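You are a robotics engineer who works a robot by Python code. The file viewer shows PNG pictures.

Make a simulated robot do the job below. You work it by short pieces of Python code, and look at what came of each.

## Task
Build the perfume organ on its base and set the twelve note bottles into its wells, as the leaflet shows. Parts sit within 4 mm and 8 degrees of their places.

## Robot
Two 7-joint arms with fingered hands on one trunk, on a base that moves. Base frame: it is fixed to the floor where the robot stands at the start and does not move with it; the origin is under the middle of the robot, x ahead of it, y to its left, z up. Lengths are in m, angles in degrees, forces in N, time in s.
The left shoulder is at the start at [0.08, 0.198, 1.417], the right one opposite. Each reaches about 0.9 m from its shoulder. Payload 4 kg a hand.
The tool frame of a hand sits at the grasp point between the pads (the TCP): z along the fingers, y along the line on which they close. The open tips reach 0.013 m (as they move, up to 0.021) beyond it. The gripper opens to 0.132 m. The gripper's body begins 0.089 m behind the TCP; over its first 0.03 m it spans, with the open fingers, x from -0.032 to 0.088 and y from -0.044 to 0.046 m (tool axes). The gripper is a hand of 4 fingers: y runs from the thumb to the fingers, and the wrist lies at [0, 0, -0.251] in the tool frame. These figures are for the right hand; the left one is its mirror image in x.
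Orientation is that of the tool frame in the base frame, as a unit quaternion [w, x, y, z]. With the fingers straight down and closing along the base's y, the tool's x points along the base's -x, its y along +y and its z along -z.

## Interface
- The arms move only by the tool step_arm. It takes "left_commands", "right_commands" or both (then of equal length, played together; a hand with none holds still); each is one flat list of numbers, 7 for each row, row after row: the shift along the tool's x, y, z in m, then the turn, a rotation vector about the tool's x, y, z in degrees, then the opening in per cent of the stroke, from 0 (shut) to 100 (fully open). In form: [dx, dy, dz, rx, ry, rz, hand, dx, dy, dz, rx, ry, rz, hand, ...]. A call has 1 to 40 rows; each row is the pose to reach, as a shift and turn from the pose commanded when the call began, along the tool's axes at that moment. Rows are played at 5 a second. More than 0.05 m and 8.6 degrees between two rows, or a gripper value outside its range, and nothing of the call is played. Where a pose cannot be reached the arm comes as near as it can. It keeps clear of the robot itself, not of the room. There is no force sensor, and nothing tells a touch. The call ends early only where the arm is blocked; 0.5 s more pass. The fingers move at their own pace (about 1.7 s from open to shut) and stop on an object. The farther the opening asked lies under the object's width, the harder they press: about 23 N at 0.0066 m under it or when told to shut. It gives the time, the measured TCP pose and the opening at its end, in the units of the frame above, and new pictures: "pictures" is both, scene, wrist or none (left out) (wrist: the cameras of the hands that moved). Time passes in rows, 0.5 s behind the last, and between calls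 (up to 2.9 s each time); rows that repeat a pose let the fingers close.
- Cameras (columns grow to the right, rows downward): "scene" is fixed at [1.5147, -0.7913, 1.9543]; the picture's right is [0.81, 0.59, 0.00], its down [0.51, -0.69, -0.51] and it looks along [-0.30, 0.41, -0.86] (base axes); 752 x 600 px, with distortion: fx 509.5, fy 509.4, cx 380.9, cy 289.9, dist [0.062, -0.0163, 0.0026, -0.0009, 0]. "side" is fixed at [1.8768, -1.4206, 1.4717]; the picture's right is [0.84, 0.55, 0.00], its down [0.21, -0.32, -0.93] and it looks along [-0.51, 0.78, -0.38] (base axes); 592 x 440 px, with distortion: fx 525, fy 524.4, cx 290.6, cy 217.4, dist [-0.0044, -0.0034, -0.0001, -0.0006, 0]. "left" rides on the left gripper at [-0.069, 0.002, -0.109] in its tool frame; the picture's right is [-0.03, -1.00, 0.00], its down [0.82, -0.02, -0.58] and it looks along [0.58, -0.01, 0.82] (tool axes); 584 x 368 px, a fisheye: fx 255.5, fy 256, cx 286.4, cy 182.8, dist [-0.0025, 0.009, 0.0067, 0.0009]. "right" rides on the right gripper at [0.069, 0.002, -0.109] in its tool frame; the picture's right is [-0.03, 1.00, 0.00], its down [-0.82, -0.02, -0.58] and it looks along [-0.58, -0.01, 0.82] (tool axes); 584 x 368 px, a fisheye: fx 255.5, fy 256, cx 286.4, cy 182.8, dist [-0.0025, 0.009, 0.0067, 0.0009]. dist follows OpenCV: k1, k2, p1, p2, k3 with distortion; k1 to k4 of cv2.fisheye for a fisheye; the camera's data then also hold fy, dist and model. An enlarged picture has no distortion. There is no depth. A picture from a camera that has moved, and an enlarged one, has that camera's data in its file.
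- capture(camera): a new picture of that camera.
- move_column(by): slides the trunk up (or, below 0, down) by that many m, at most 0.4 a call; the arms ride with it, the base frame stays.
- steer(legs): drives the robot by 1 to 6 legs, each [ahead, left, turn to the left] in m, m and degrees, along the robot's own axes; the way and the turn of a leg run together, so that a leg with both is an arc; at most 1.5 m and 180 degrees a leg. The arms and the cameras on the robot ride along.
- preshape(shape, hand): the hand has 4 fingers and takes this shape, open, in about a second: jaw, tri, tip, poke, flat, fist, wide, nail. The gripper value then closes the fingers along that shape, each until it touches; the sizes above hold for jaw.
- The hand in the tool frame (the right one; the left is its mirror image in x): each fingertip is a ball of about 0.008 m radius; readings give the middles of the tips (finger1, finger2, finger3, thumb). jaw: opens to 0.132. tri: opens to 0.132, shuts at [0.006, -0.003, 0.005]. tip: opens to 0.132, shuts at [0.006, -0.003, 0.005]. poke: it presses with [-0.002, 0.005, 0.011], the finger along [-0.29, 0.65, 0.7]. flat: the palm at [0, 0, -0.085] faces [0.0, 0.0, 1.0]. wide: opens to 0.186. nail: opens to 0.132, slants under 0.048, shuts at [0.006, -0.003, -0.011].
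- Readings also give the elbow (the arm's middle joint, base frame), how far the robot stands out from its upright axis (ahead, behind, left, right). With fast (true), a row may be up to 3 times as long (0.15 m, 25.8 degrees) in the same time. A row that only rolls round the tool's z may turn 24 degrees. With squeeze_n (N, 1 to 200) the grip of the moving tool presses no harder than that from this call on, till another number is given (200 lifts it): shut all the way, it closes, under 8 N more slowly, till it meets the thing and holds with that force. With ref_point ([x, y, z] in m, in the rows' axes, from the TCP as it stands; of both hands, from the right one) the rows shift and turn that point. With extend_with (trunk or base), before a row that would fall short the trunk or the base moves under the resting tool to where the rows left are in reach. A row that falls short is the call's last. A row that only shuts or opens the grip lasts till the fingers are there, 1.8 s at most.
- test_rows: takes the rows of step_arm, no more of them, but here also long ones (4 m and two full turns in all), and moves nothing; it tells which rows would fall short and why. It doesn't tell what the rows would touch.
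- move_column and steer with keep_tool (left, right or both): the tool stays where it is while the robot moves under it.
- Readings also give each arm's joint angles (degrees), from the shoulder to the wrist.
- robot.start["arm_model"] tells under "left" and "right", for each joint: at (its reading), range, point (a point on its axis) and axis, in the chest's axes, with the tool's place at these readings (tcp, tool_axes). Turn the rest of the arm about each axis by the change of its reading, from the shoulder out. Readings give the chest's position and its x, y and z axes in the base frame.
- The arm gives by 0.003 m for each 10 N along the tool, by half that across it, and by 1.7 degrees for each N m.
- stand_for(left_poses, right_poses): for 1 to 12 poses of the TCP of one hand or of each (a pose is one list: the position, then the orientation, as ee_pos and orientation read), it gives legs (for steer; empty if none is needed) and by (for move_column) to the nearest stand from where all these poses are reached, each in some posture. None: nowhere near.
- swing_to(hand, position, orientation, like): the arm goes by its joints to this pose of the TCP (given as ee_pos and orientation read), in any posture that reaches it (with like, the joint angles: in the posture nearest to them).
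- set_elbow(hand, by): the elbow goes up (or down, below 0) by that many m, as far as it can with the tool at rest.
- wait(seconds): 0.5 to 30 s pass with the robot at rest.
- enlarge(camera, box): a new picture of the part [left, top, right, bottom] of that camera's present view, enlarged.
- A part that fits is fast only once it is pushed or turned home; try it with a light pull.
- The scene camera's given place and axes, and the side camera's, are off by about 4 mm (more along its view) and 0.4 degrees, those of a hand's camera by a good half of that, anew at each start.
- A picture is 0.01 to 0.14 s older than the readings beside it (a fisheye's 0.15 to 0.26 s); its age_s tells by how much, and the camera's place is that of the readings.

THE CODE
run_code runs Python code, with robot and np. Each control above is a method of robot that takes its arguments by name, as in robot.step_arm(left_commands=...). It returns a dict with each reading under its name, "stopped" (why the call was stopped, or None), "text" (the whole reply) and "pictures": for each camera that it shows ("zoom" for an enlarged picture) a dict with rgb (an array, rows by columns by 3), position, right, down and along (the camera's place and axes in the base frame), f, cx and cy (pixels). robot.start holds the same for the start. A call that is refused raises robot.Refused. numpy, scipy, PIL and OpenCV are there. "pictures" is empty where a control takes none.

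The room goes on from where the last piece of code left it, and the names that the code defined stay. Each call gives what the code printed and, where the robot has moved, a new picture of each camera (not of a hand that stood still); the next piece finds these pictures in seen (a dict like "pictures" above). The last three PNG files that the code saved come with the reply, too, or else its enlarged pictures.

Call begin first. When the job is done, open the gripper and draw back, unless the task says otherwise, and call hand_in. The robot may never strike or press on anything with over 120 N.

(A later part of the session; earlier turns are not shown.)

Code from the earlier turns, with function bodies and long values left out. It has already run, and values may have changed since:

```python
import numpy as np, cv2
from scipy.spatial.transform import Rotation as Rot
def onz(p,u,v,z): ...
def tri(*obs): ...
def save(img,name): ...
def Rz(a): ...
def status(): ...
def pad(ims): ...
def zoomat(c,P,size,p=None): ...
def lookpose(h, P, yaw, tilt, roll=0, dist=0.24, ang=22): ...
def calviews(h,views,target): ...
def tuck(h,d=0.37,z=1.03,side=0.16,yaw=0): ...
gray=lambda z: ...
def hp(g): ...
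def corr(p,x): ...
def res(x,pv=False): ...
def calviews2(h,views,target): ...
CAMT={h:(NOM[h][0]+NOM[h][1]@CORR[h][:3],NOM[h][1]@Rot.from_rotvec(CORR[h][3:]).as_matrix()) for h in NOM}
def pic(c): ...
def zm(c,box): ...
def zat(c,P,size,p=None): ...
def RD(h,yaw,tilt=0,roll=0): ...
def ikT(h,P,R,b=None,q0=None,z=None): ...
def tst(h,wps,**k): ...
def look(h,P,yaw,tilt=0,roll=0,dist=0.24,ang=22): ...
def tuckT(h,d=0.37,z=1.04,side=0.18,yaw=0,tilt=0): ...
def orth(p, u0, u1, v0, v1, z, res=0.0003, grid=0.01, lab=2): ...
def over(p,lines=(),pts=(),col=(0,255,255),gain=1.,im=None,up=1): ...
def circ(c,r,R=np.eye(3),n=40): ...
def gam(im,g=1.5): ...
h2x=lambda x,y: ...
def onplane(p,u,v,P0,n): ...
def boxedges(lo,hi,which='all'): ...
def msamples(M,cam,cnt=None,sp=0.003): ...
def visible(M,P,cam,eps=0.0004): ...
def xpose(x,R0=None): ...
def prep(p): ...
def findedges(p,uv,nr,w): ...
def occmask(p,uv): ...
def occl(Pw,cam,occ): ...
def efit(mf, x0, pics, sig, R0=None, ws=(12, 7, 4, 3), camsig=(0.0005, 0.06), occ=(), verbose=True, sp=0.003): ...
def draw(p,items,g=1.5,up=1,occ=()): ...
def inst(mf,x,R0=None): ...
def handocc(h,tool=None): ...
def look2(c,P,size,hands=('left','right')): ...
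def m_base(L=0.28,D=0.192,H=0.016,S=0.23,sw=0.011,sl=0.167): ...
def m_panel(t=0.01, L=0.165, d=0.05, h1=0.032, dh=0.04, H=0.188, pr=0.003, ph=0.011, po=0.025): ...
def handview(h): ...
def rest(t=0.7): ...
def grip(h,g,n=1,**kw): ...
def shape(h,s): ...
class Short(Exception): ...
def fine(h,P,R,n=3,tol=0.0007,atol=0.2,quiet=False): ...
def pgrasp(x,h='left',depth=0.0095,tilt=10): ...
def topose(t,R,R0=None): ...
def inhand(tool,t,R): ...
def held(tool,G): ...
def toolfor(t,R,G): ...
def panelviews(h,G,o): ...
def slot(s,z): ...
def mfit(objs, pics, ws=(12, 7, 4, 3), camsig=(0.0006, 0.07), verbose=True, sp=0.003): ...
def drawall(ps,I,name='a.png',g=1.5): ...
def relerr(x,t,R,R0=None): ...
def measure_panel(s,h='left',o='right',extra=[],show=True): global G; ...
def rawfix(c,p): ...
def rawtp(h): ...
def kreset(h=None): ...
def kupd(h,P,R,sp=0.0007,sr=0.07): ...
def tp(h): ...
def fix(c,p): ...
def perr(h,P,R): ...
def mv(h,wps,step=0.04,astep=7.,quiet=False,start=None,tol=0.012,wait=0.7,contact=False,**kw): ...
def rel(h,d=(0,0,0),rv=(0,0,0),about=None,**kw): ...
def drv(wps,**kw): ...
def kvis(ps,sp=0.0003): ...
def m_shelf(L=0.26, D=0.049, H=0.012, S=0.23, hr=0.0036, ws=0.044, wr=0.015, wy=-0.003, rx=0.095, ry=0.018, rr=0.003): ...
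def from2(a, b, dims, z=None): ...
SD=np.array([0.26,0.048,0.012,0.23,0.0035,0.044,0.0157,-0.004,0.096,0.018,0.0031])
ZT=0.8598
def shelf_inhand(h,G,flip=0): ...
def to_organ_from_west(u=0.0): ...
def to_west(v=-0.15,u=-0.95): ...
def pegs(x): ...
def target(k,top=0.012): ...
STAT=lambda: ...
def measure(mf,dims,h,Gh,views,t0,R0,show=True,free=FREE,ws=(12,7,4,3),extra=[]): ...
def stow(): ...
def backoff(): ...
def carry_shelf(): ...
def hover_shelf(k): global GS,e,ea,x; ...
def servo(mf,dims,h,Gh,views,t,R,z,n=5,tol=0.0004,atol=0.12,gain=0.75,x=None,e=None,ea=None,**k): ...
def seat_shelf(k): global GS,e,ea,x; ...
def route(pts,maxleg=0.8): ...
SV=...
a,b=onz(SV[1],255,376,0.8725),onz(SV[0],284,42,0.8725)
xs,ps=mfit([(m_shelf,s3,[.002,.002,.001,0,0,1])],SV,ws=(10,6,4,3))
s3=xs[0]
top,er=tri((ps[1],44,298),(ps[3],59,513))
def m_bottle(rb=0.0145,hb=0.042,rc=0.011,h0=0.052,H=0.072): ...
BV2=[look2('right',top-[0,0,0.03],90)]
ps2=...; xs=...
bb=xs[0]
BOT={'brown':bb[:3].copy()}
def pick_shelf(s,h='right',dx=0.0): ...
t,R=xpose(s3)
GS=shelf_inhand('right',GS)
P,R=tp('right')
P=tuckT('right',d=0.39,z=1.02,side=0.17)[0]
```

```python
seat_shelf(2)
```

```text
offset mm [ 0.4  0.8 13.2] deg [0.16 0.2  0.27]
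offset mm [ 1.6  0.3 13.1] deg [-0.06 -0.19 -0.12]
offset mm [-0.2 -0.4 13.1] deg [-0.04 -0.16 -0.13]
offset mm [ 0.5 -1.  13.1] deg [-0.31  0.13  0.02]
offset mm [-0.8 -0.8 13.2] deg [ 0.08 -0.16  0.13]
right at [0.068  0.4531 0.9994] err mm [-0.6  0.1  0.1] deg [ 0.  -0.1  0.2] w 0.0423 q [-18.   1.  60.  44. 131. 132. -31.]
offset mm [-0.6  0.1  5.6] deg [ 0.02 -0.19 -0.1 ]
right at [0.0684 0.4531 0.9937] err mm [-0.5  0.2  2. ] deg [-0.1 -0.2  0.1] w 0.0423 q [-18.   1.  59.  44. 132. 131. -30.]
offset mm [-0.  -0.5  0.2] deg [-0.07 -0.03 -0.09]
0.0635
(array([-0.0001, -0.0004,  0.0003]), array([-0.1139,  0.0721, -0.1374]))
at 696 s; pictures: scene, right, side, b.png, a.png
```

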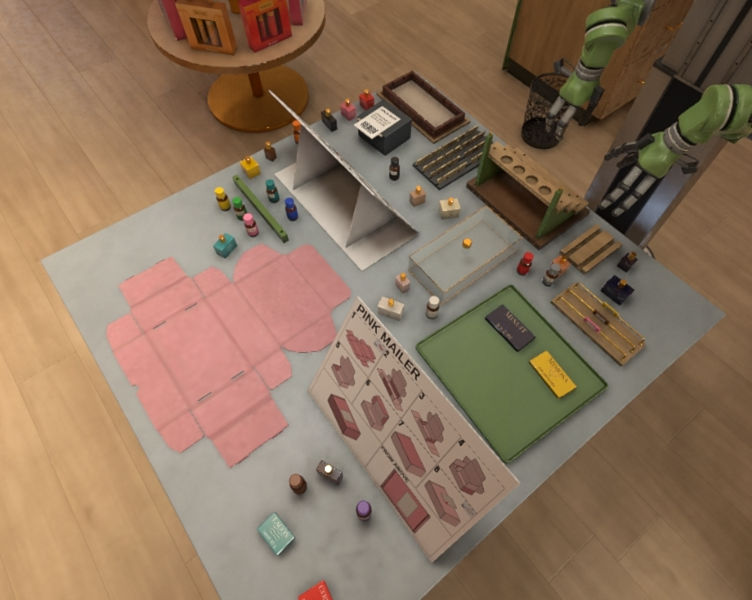

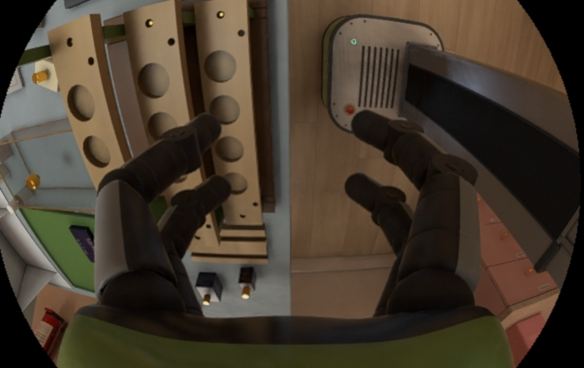

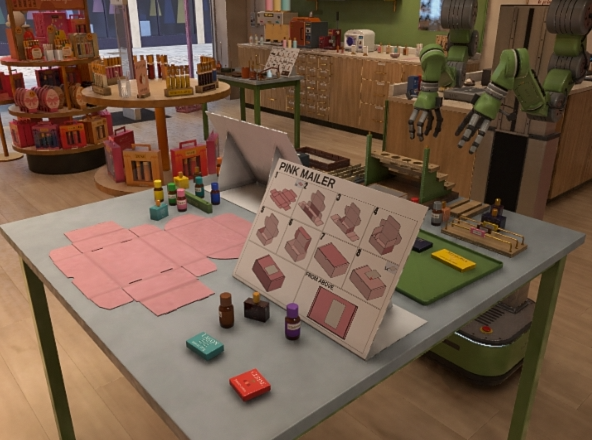

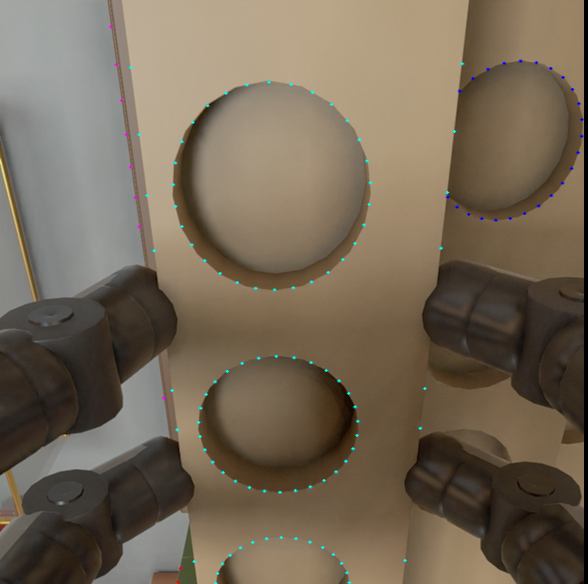

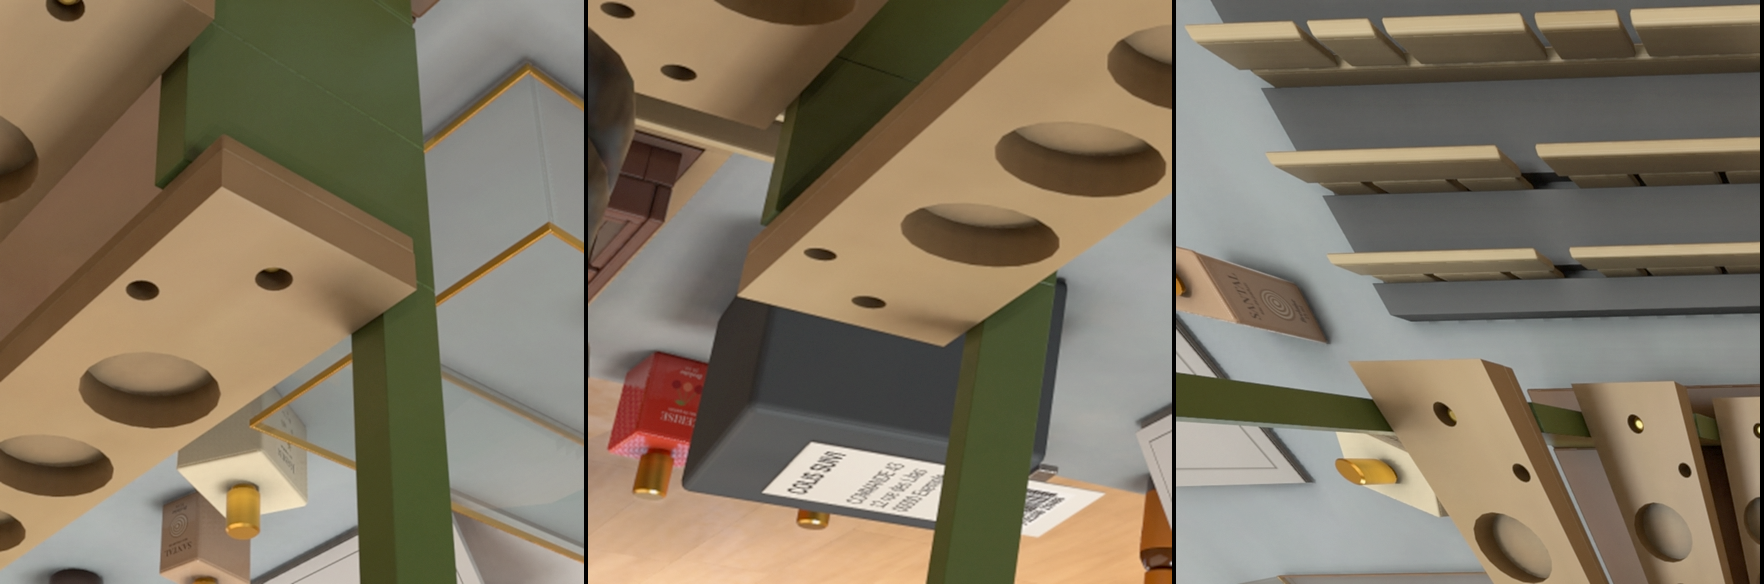

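```python
backoff(); stow()
route([(-0.98,1.08,-90),(-0.98,-0.05,-90),(-0.92,-0.02,0)])
WV=[]
for tgt,yaw,tilt in [([-0.42,-0.09,0.88],0,0),([-0.36,-0.09,0.88],-60,10),([-0.39,-0.09,0.88],50,15)]:
    P,R=look('right',tgt,yaw,tilt,dist=0.3,ang=15); print(P,ikT('right',P,R))
    if yaw==0: mv('left',[tuckT('left',d=0.28,z=1.04,side=0.24,tilt=10)],quiet=True)
    mv('right',[(P,R,100)],quiet=True)
    WV+=[look2('right',np.array([-0.39,-0.09,0.88])+[d,0,0],150) for d in (-0.06,0.06)]
save(pad([gam(p['rgb'],1.2) for p in WV[0::2]]),'a.png'); save(pad([gam(p['rgb'],1.2) for p in WV[1::2]]),'b.png')
```

```text
base [-0.9175 -0.0157 -0.75  ]
[-0.4313 -0.0916  1.0615] (array([-18.,  -6.,  64.,  59., 109., 161.,  35.]), np.float64(0.0), np.float64(0.0))
Traceback (most recent call last):
  File "code69", line 7, in <module>
    if yaw==0: mv('left',[tuckT('left',d=0.28,z=1.04,side=0.24,tilt=10)],quiet=True)
               ~~^^^^^^^^^^^^^^^^^^^^^^^^^^^^^^^^^^^^^^^^^^^^^^^^^^^^^^^^^^^^^^^^^^^
Short: not moved: left hand would fall short: row 3 (row 3: the arm would meet the robot's body; short by 0.033 m and 0.0 degrees; no clear posture reaches the last pose from here; it does with the base 0.071 m ahead and 0.071 to the left; it does with the tool turned by [14.0, -4.0, 3.0] degrees about the base axes; with extend_with the robot looks for a place from which the rows are in reach)
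at 726 s; pictures: scene, right, left, side
```

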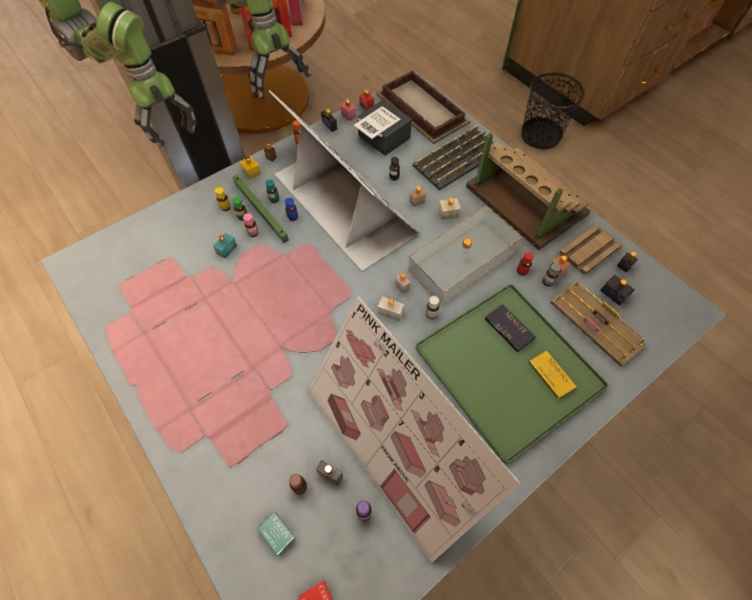

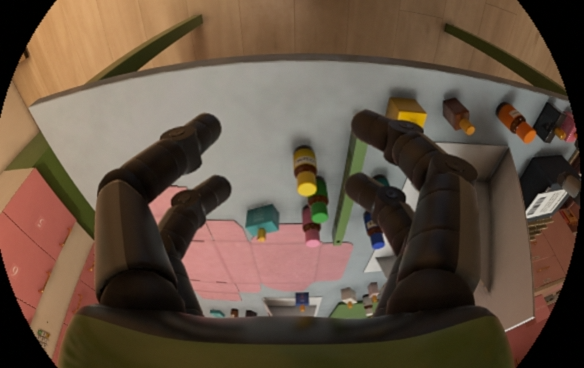

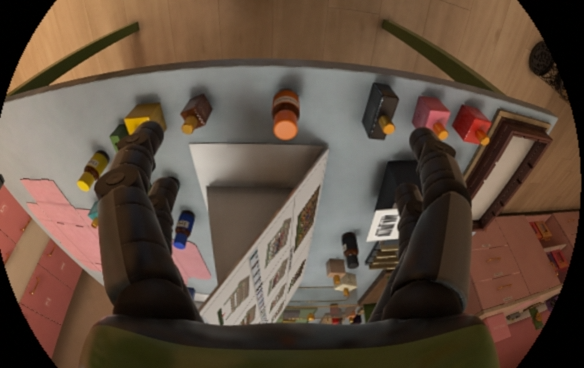

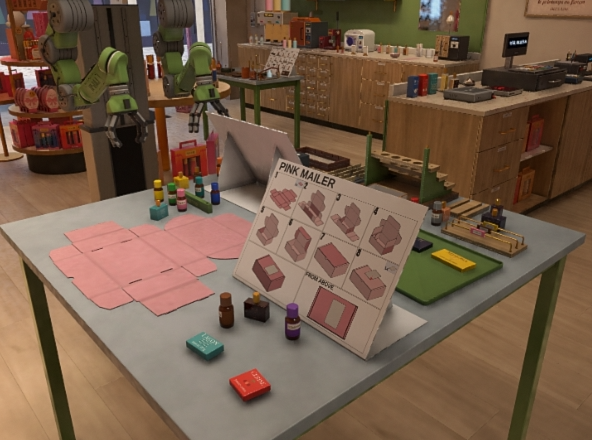

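```python
WV=[]
for tgt,yaw,tilt in [([-0.42,-0.09,0.88],0,0),([-0.36,-0.09,0.88],-20,10),([-0.39,-0.09,0.88],70,20)]:
    P,R=look('right',tgt,yaw,tilt,dist=0.28,ang=15); print(P,P+R@CAMT['right'][0],ikT('right',P,R))
    mv('right',[(P,R,100)],quiet=True)
    WV+=[look2('right',np.array([-0.39,-0.09,0.88])+[d,0,0],160) for d in (-0.06,0.06)]
save(pad([gam(p['rgb'],1.2) for p in WV[0::2]]),'a.png'); save(pad([gam(p['rgb'],1.2) for p in WV[1::2]]),'b.png')
```

```text
[-0.4262 -0.0916  1.0422] [-0.4925 -0.09    1.1505] (array([-17.,  -2.,  54.,  65., 109., 161.,  35.]), np.float64(0.0), np.float64(0.0))
[-0.3927 -0.0798  1.0387] [-0.4712 -0.0495  1.1338] (array([-21.,   0.,  48.,  69., 119., 140.,  73.]), np.float64(0.0), np.float64(0.0))
[-0.4094 -0.1481  1.0303] [-0.4449 -0.2409  1.1094] (array([  1., -11.,  56.,  69., 149., 135., -25.]), np.float64(0.0), np.float64(0.0))
at 735 s; pictures: scene, right, side, a.png, b.png
```

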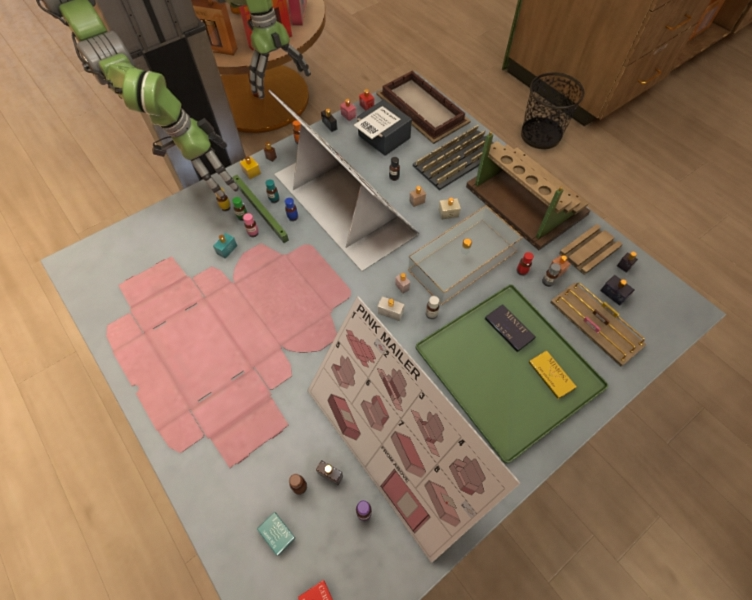

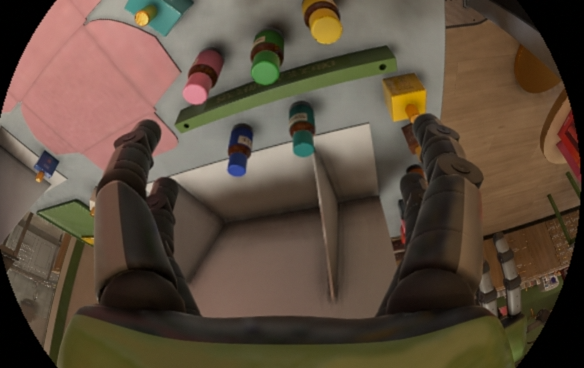

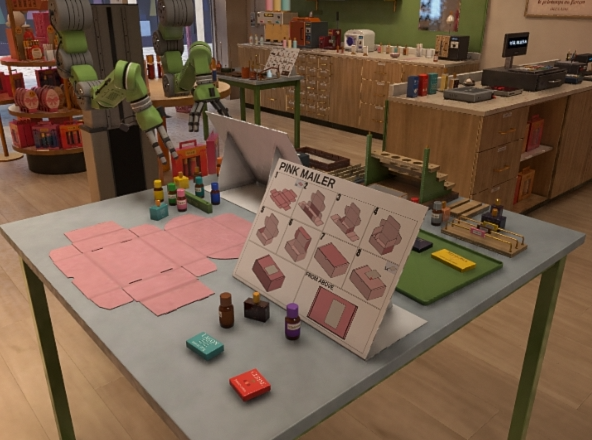

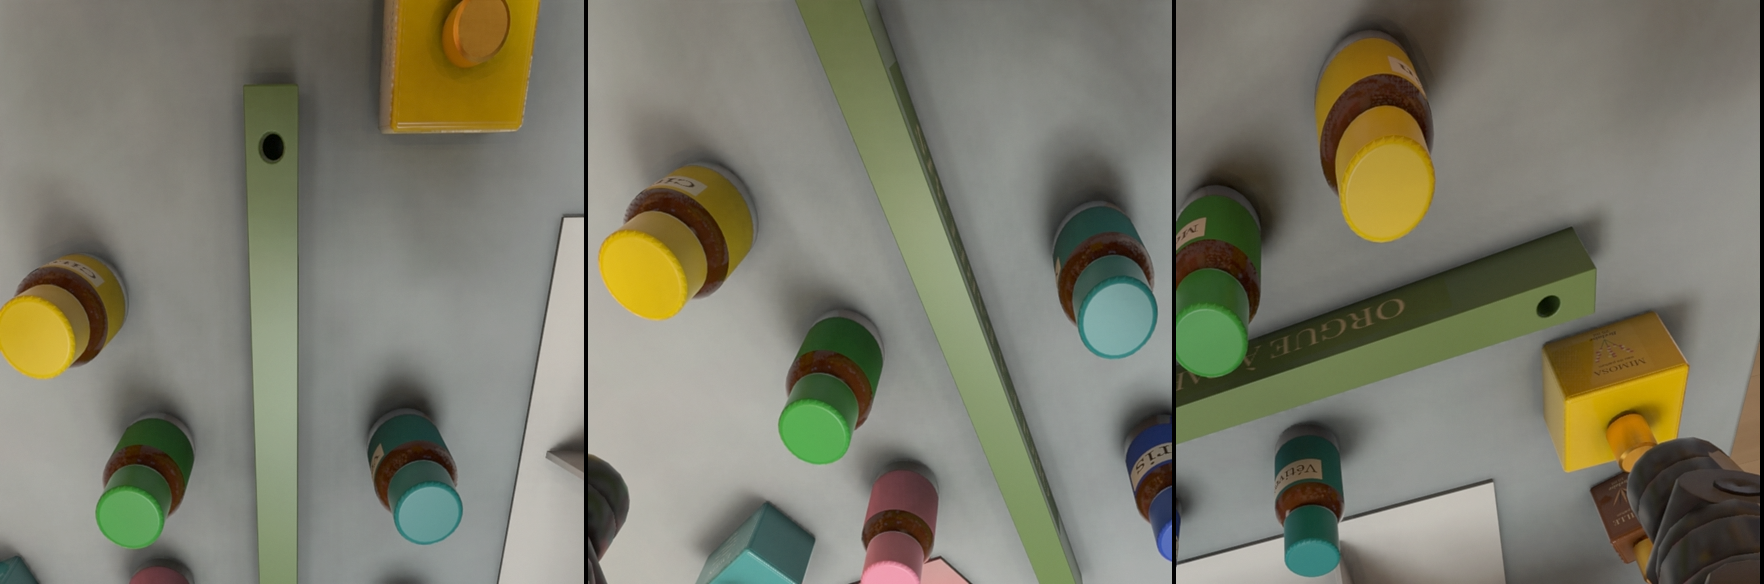

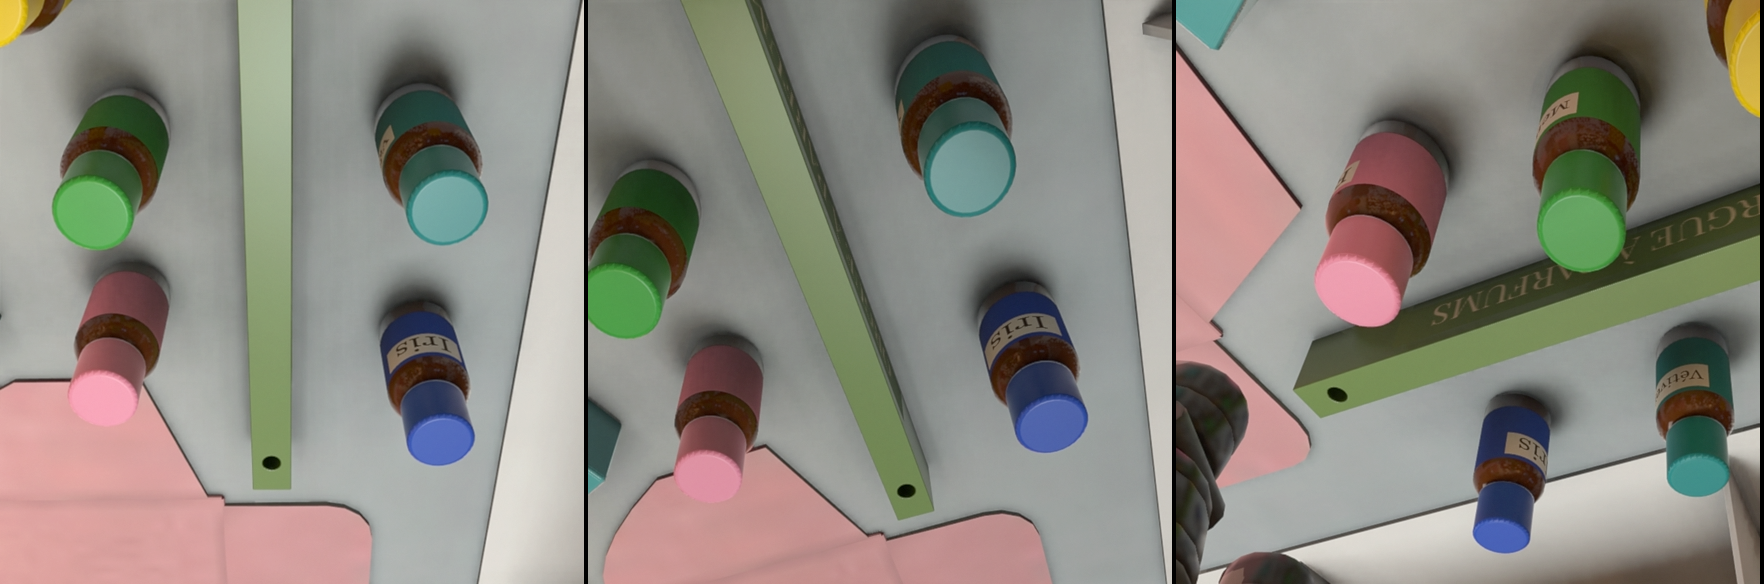

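```python
A,e1=tri((WV[0],272,147),(WV[4],372,306)); B,e2=tri((WV[1],271,463),(WV[3],318,491),(WV[5],161,395)); print(A,e1,B,e2)
def m_bar(L=0.26,D=0.015,H=0.026,S=0.23,hr=0.0035):
    return dict(segs=boxedges((-L/2,-D/2,-H),(L/2,D/2,0)),box=[((-L/2,-D/2,-H),(L/2,D/2,0))],circ=[((s*S/2,0,0),hr) for s in (-1,1)])
xbar=from2(A,B,[0.26,0.015,A[2]-ZT,0.23,0.0035])
BD=[0.015,0.042,0.0114,0.052,0.068]
obs={'yellow':[(WV[0],38,337),(WV[2],55,274),(WV[4],211,190)],'green':[(WV[1],94,213),(WV[2],227,431),(WV[5],405,233)],'pink':[(WV[1],104,398),(WV[3],121,476),(WV[5],182,292)],'teal':[(WV[1],447,208),(WV[3],382,169),(WV[5],521,475)],'blue':[(WV[1],440,441),(WV[3],463,424),(WV[5],326,534)]}
objs=[(m_bar,xbar,[.002,.002,.002,0,0,1,.002,.001,.002,.001,.0005])]
for k,o in obs.items():
    X_,er=tri(*o); print(k,X_,er); objs.append((m_bottle,np.r_[X_[:2],ZT,0,0,0,BD],[.002,.002,0,0,0,0,.0005,0,.0005,0,.001]))
xs,ps=mfit(objs,WV,ws=(8,5,3),verbose=False); xbar=xs[0]; print(xbar)
for k,x_ in zip(obs,xs[1:]): BOT[k]=x_[:3].copy(); print(k,x_[:3],x_[6:],((x_[:3]-xbar[:3])@Rz(xbar[5]))[:2])
drawall([ps[0],ps[1],ps[5]],[inst(o[0],x_) for o,x_ in zip(objs,xs)],g=1.2)
for u,v in [(383,133),(523,129)]: print((onz(WV[0],u,v,0.902)-xbar[:3])@Rz(xbar[5]))
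print(tri((WV[0],393,132),(WV[4],390,471)))
```

```text
[-0.4914 -0.0947  0.8895] [0.0002, 0.0002] [-0.2617 -0.0997  0.89  ] [0.0001, 0.0003, 0.0004]
yellow [-0.4479 -0.1643  0.9271] [0.0004, 0.0003, 0.0001]
green [-0.3905 -0.1452  0.9281] [0.0001, 0.0004, 0.0004]
pink [-0.3246 -0.152   0.9278] [0.0001, 0.0002, 0.0004]
teal [-0.3895 -0.0454  0.9283] [0.0002, 0.0003, 0.0003]
blue [-0.3049 -0.0407  0.9286] [0.0003, 0.0002, 0.0002]
[-0.376  -0.0973  0.8887  0.      0.     -1.2112  0.2597  0.0157  0.0297  0.2303  0.0036]
yellow [-0.4476 -0.1648  0.8598] [0.015  0.042  0.0116 0.052  0.0677] [-0.0702 -0.069 ]
green [-0.3904 -0.1458  0.8598] [0.015  0.042  0.0116 0.052  0.0685] [-0.0134 -0.0488]
pink [-0.3247 -0.1525  0.8598] [0.015  0.042  0.0115 0.052  0.0684] [ 0.0524 -0.0541]
teal [-0.3892 -0.0455  0.8598] [0.0151 0.042  0.0115 0.052  0.0684] [-0.0143  0.0515]
blue [-0.3042 -0.0404  0.8598] [0.015  0.042  0.0114 0.052  0.0684] [0.0705 0.0584]
[-0.1183  0.0318  0.0133]
[-0.1189  0.0709  0.0133]
(array([-0.4896, -0.0631,  0.9348]), [0.004, 0.004])
at 735 s; pictures: a.png
```

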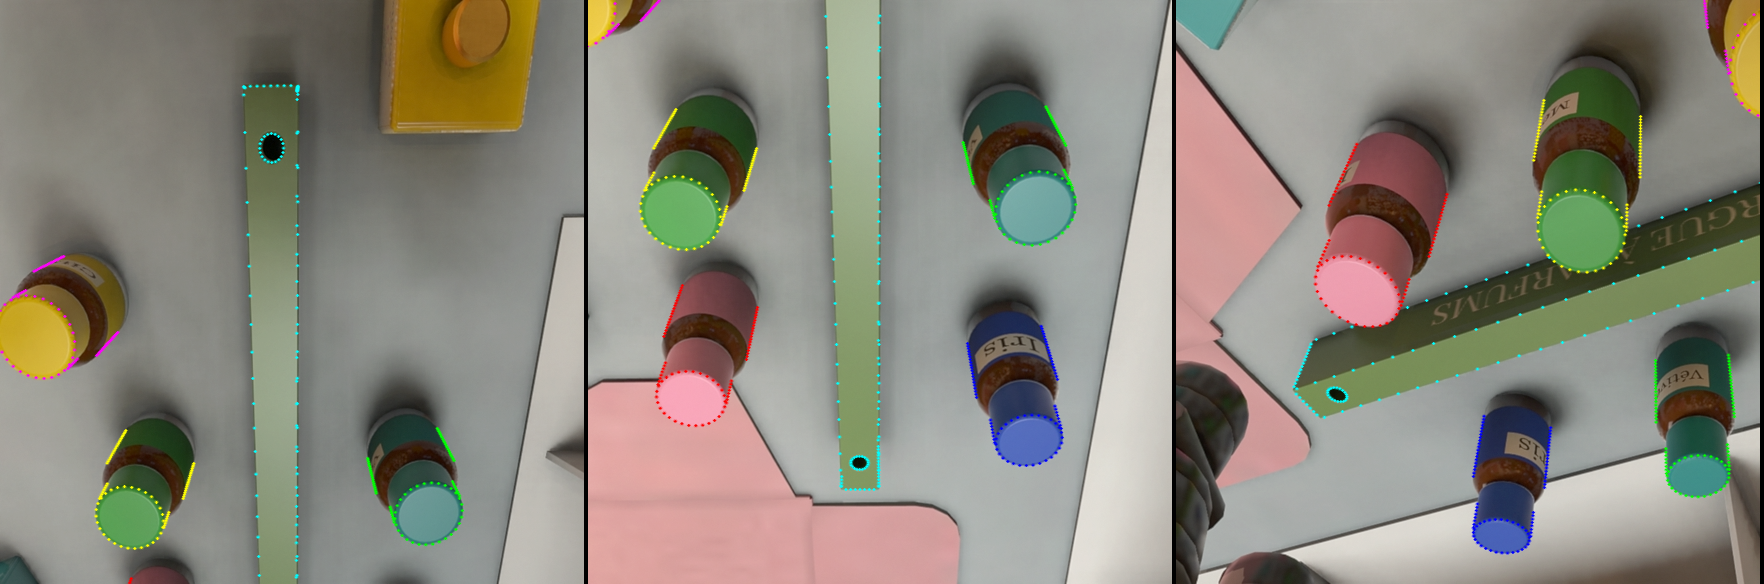

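```python
BARD=np.array([0.26,0.0158,0.030,0.23,0.0035]); xbar[6:]=BARD
t,R=xpose(xbar); Rg=R@RD('right',0); Pg=t+R@[-0.070,0.0005,-0.0075+0.005]
mv('right',[(Pg+[0,0,0.12],Rg,17)],quiet=True)
mv('right',[(Pg+[0,0,0.05],Rg)],step=0.02)
V=[look2('right',t+R@[-0.09,0,0],150,hands=('right',)),look2('right',t+R@[0.05,0,0],150,hands=('right',))]
bo=[(m_bottle,np.r_[BOT[k],0,0,0,BD],None) for k in ['yellow','green','teal','pink','blue']]
xs,ps=mfit([(m_bar,xbar,None)]+bo,V,camsig=(0.0015,0.1),ws=(14,8,4,3),verbose=False); print('pose corr',np.round((ps[0]['tool'][0]-tp('right')[0])*1000,1)); kvis(ps)
mv('right',[(Pg+[0,0,0.017],Rg)],step=0.008)
V=[look2('right',t+R@[-0.07,-0.02,0],220,hands=('right',)),look2('scene',Pg+[0,0,0.02],70),look2('side',Pg+[0,0,0.02],70)]
save(pad([gam(p['rgb'],1.4) for p in V]),'a.png')
```

```text
right at [-0.4462 -0.0968  0.9315] err mm [-0.3 -1.5 -4.7] deg [-0.   0.  -0.1] w 0.0226 q [-18.  -5.  38.  71. 132. 131.  61.]
pose corr [ 0.1  0.2 -1.9]
right at [-0.4469 -0.0965  0.9057] err mm [-1.  -1.1  2.5] deg [ 0.  -0.  -0.1] w 0.0226 q [-18.  -3.  34.  70. 136. 125.  64.]
at 742 s; pictures: scene, right, side, a.png
```

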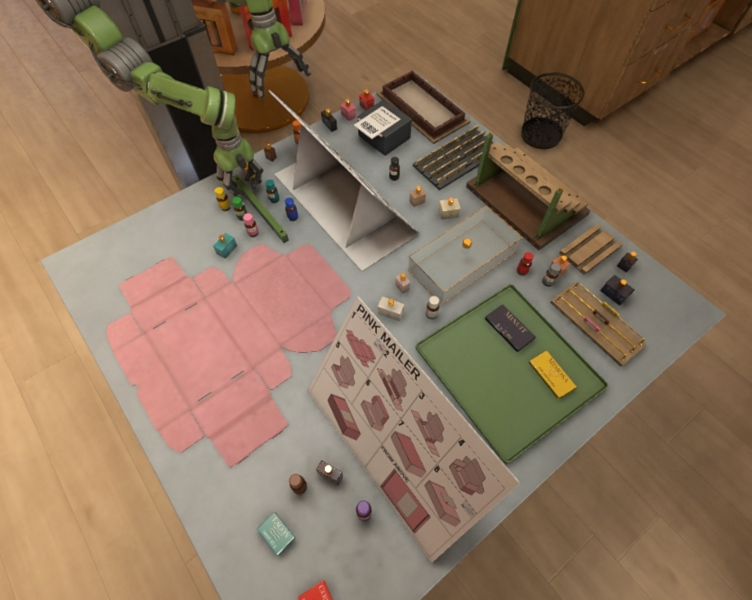

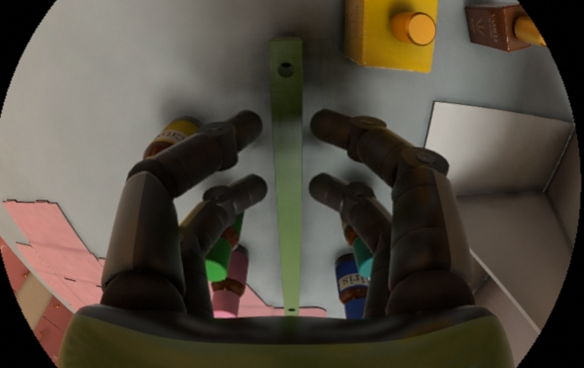

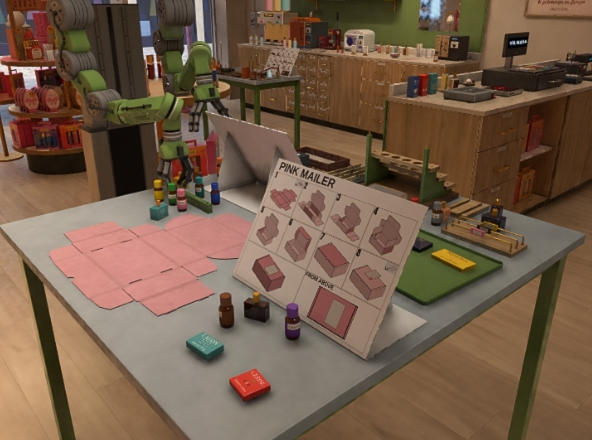

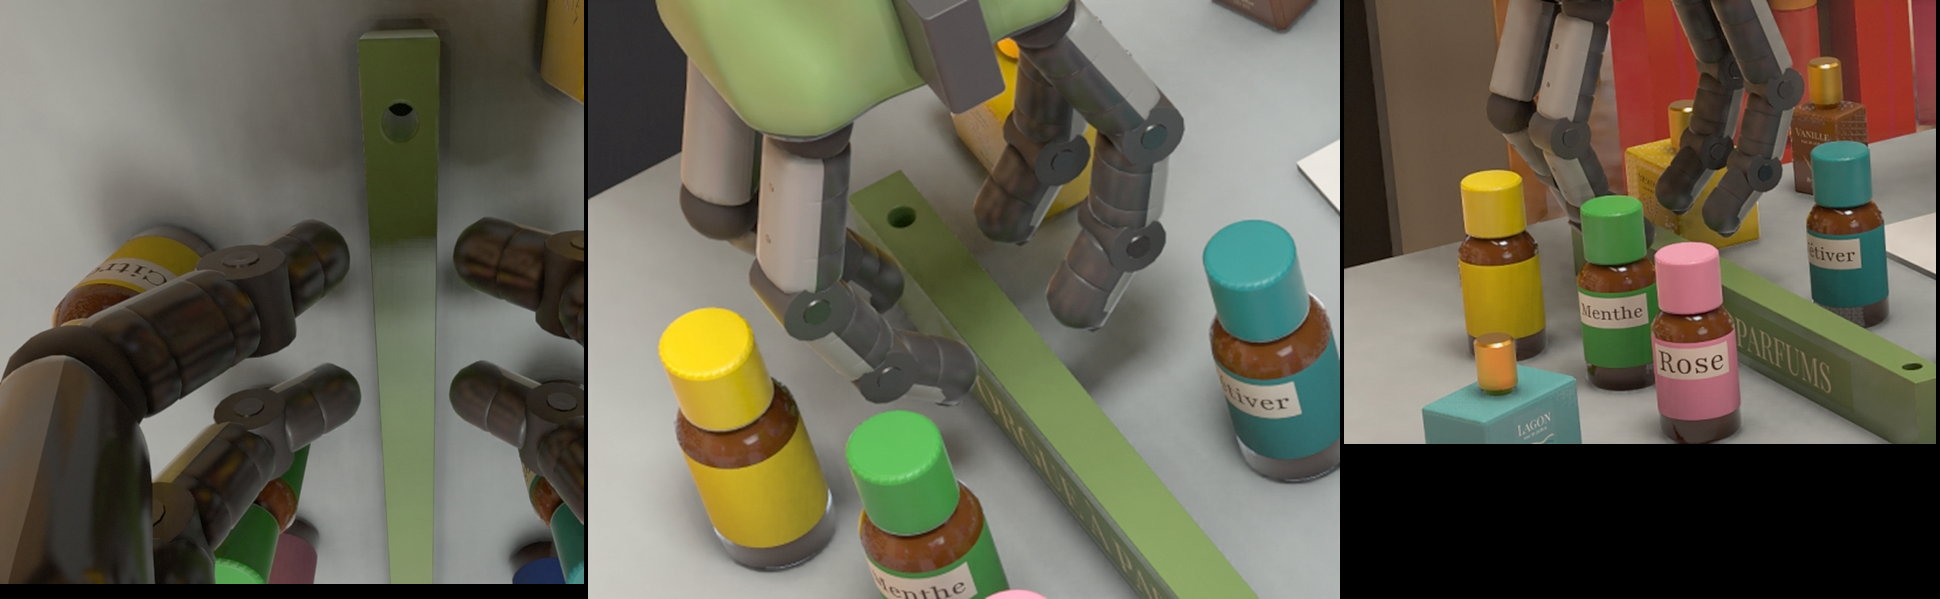

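```python
mv('right',[(Pg,Rg)],step=0.005)
V=[look2('scene',Pg+[0,0,0.02],70),look2('side',Pg+[0,0,0.02],70)]
print(grip('right',0,squeeze_n=23))
GB=inhand(tp('right'),*xpose(xbar))
rel('right',[0,0,0.02],step=0.004)
def bar_inhand(G,show=True):
    t,R=held(tp('right'),G); V=[look2('right',t+R@[-0.095,0,0],150,hands=('right',)),look2('right',t+R@[0.03,0,0],110,hands=('right',))]
    xs,ps=mfit([(m_bar,np.r_[topose(t,R),BARD],[.002,.002,.002,3,3,2])],V,camsig=(0.00001,0.001),ws=(16,10,5,3))
    if show: drawall(ps,[inst(m_bar,xs[0])],g=1.3)
    return inhand(ps[0]['tool'],*xpose(xs[0]))
GB=bar_inhand(GB); print(GB)
V+=[look2('side',Pg+[0.06,0,0.02],110)]; save(pad([gam(p['rgb'],1.4) for p in V]),'b.png')
```

```text
right at [-0.448  -0.0958  0.8879] err mm [-2.  -0.5  1.6] deg [-0.  -0.  -0.1] w 0.0226 q [-18.  -2.  31.  69. 139. 121.  67.]
(0.0103, [[0.0178, 0.013, 0.0052], [-0.0175, 0.0129, 0.0051], [-0.0174, -0.0126, 0.0053], [0.0188, -0.0117, 0.0052]])
right at [-0.4476 -0.0946  0.9083] err mm [-1.1  0.9  1.6] deg [0.  0.1 0. ] w 0.0103 q [-18.  -4.  34.  70. 136. 126.  64.]
obj 0 [-0.3756 -0.098   0.9098 -0.2105 -0.526  -2.5677] sd [0.06 0.05 0.56 1.21 0.33 0.03]
   obj 0 n [42, 24] med [0.51, 0.2]
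(array([-0.0713, -0.0012, -0.0026]), array([[-0.9997, -0.0231,  0.01  ],
       [-0.0231,  0.9997,  0.0037],
       [-0.01  ,  0.0034, -0.9999]]))
at 748 s; pictures: scene, right, side, a.png, b.png
```

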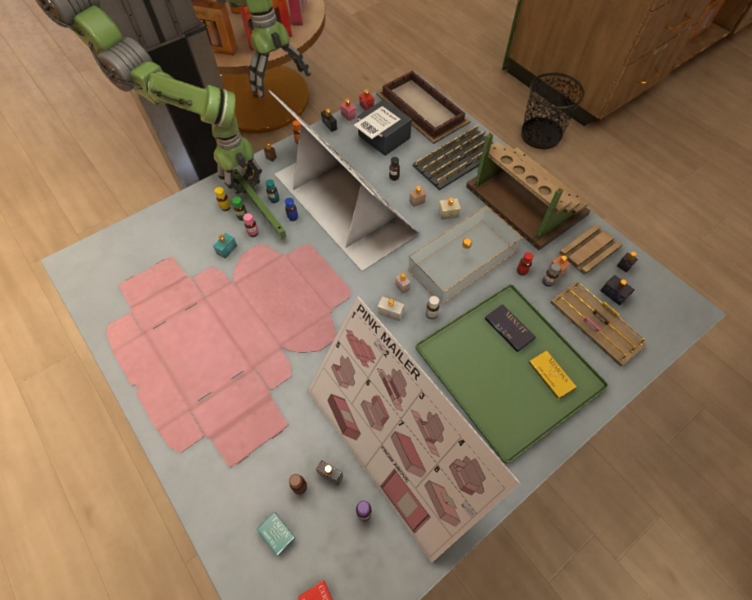

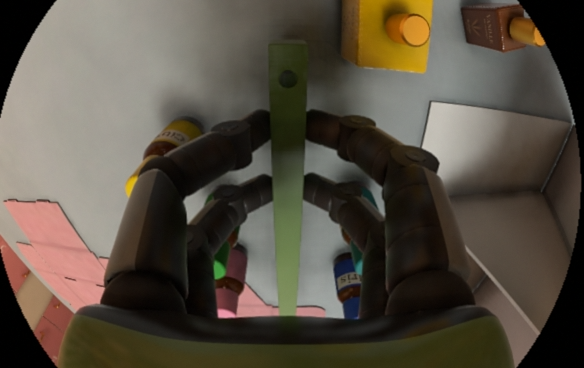

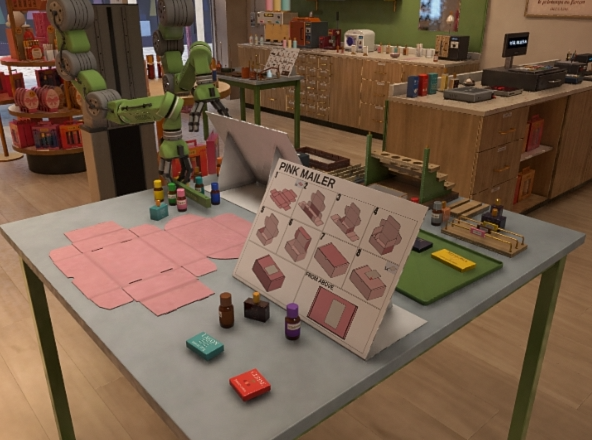

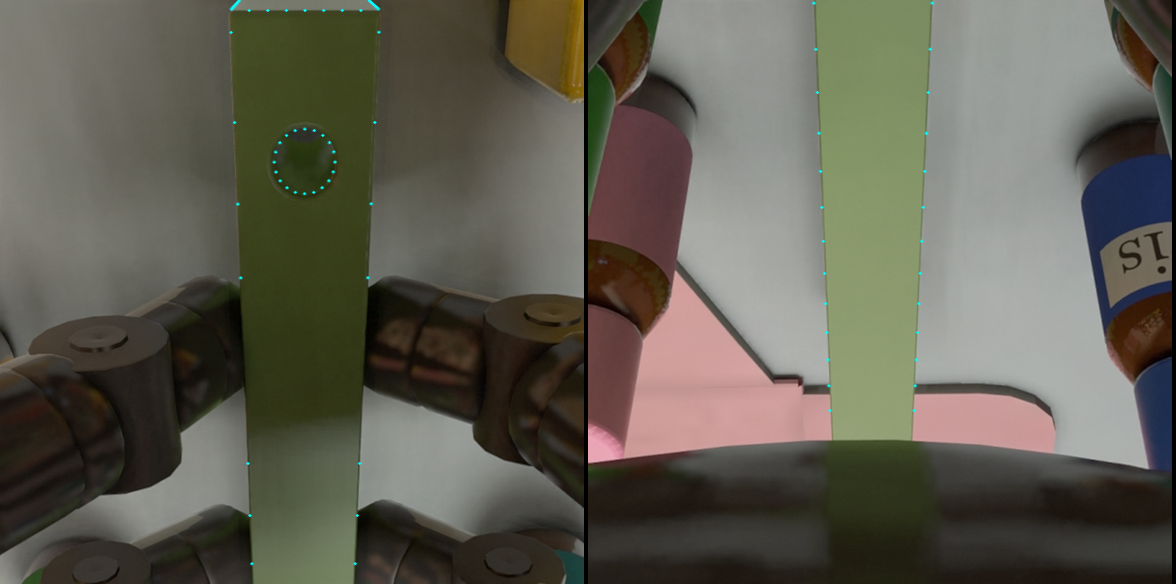

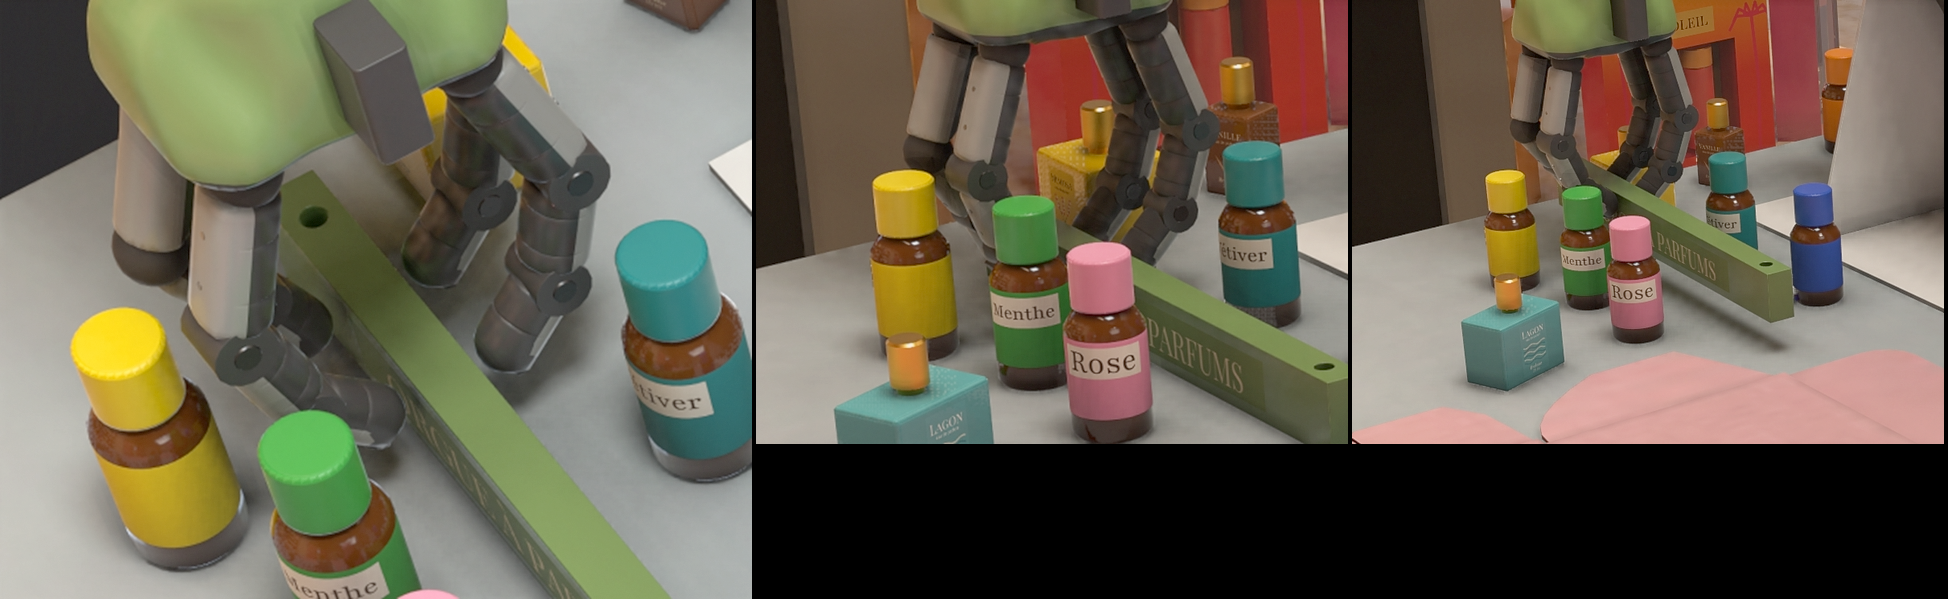

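```python
P,R=tp('right'); mv('right',[(P+[0,0,0.11],R)],step=0.015,quiet=True)
P,R=tuckT('right',d=0.33,z=1.02,side=0.15); mv('right',[(P,R)],step=0.02,astep=5,quiet=True)
GB=bar_inhand(GB,False)
route([(-0.99,-0.05,None),(-0.98,0.0,-90),(-0.98,1.12,-90),(0.1,1.14,-90)])
GB=bar_inhand(GB); print(GB); status()
```

```text
obj 0 [-0.5166 -0.1713  1.0247 -0.1788 -0.3084 -1.6437] sd [0.08 0.05 0.56 2.84 0.36 0.03]
   obj 0 n [42, 24] med [0.54, 0.13]
base [  0.106    1.1373 -89.25  ]
obj 0 [ -0.0374   0.7328   1.0248  -0.104    0.1783 -90.1991] sd [0.05 0.15 0.56 1.98 1.98 0.03]
   obj 0 n [35, 25] med [0.37, 0.17]
(array([-0.0712, -0.0005, -0.0026]), array([[-0.9999, -0.0148, -0.0026],
       [-0.0148,  0.9999,  0.0062],
       [ 0.0025,  0.0062, -1.    ]]))
time 776.9
robot x, y, heading [1.5047, 0.8058, -104.3]
stands out [0.396, 0.275, 0.278, 0.285]
chest position [1.504, 0.8095, 1.4334]
trunk travel left (down, up) [-0.842, -0.002]
left_ee_pos [1.5771, 0.4429, 1.0432]
left_joint angles [-9.7, -43.8, 51.9, 115.7, 115.3, 151.3, 36.0]
left_elbow [1.6955, 0.7319, 1.1496]
left_grip_width 0.1313
right_ee_pos [1.2791, 0.521, 1.0225]
right_joint angles [-11.1, -51.9, 73.9, 91.1, 119.4, 148.7, 40.5]
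right_elbow [1.2938, 0.8138, 1.1896]
right_grip_width 0.0105
at 777 s; pictures: scene, right, left, side, a.png
```

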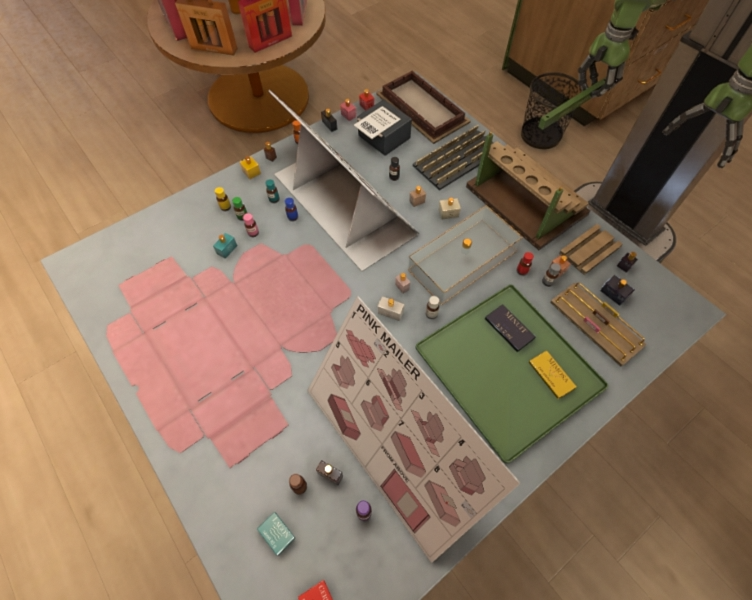

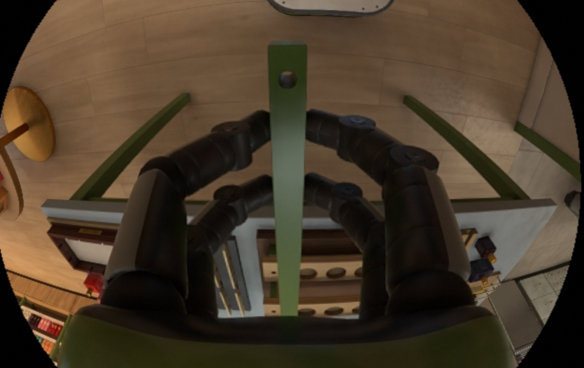

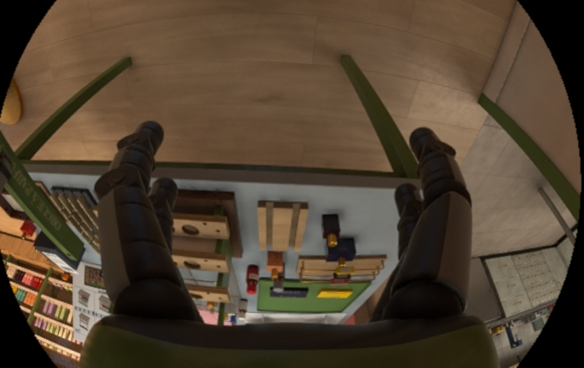

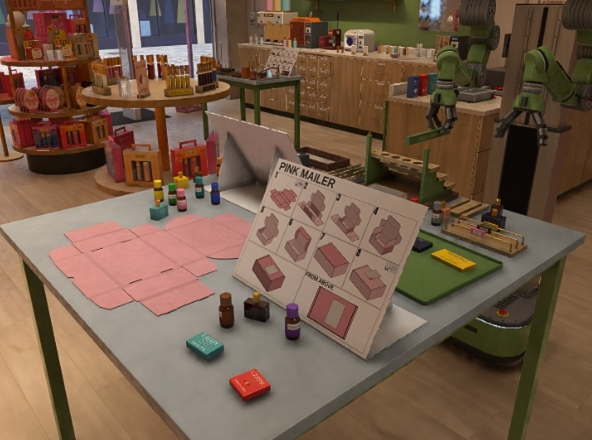

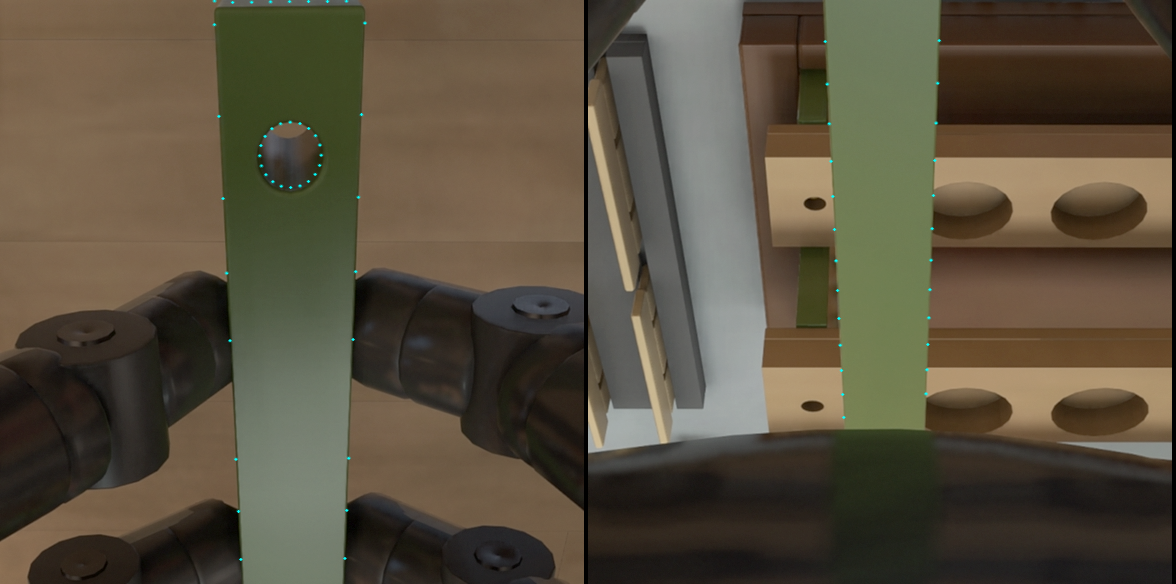

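```python
GB=(GB[0],Rot.from_rotvec([0,0.0,0]).as_matrix()@GB[1])
t,R=target(3,0.030); Pt,Rt=toolfor(t+[0,0,0.02],R,GB); print(Pt)
Pw,Rw=look('left',t+[0.09,0,-0.03],-130,tilt=35,dist=0.27,ang=30); print(Pw)
for b in [(0.1,0.95,-90),(0.1,1.0,-90),(0.1,1.03,-90),(0.15,1.0,-90)]:
    print(b,ikT('right',Pt,Rt,b,q0=[-10,10,60,40,120,150,-40]),ikT('left',Pw,Rw,b))
```

```text
[-0.0202  0.422   1.1021]
[0.2223 0.5146 1.1202]
(0.1, 0.95, -90) (array([-10.,  -3.,  79.,  39., 116., 153., -55.]), np.float64(0.0), np.float64(0.0)) (array([  4., -30.,  47., 117., 154., 135.,   8.]), np.float64(0.0), np.float64(0.0))
(0.1, 1.0, -90) (array([ -9.,  13.,  64.,  35., 119., 149., -52.]), np.float64(0.0), np.float64(0.0)) (array([  3., -20.,  47., 107., 155., 133.,  10.]), np.float64(0.0), np.float64(0.0))
(0.1, 1.03, -90) (array([ -8.,  23.,  55.,  33., 123., 145., -49.]), np.float64(0.0), np.float64(0.0)) (array([  3., -14.,  45., 102., 156., 132.,  11.]), np.float64(0.0), np.float64(0.0))
(0.15, 1.0, -90) (array([ -3.,  11.,  67.,  35., 120., 149., -57.]), np.float64(0.0), np.float64(0.0)) (array([ -6., -19.,  45., 108., 152., 129.,  19.]), np.float64(0.0), np.float64(0.0))
at 777 s; pictures: none, as the robot has not moved
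```

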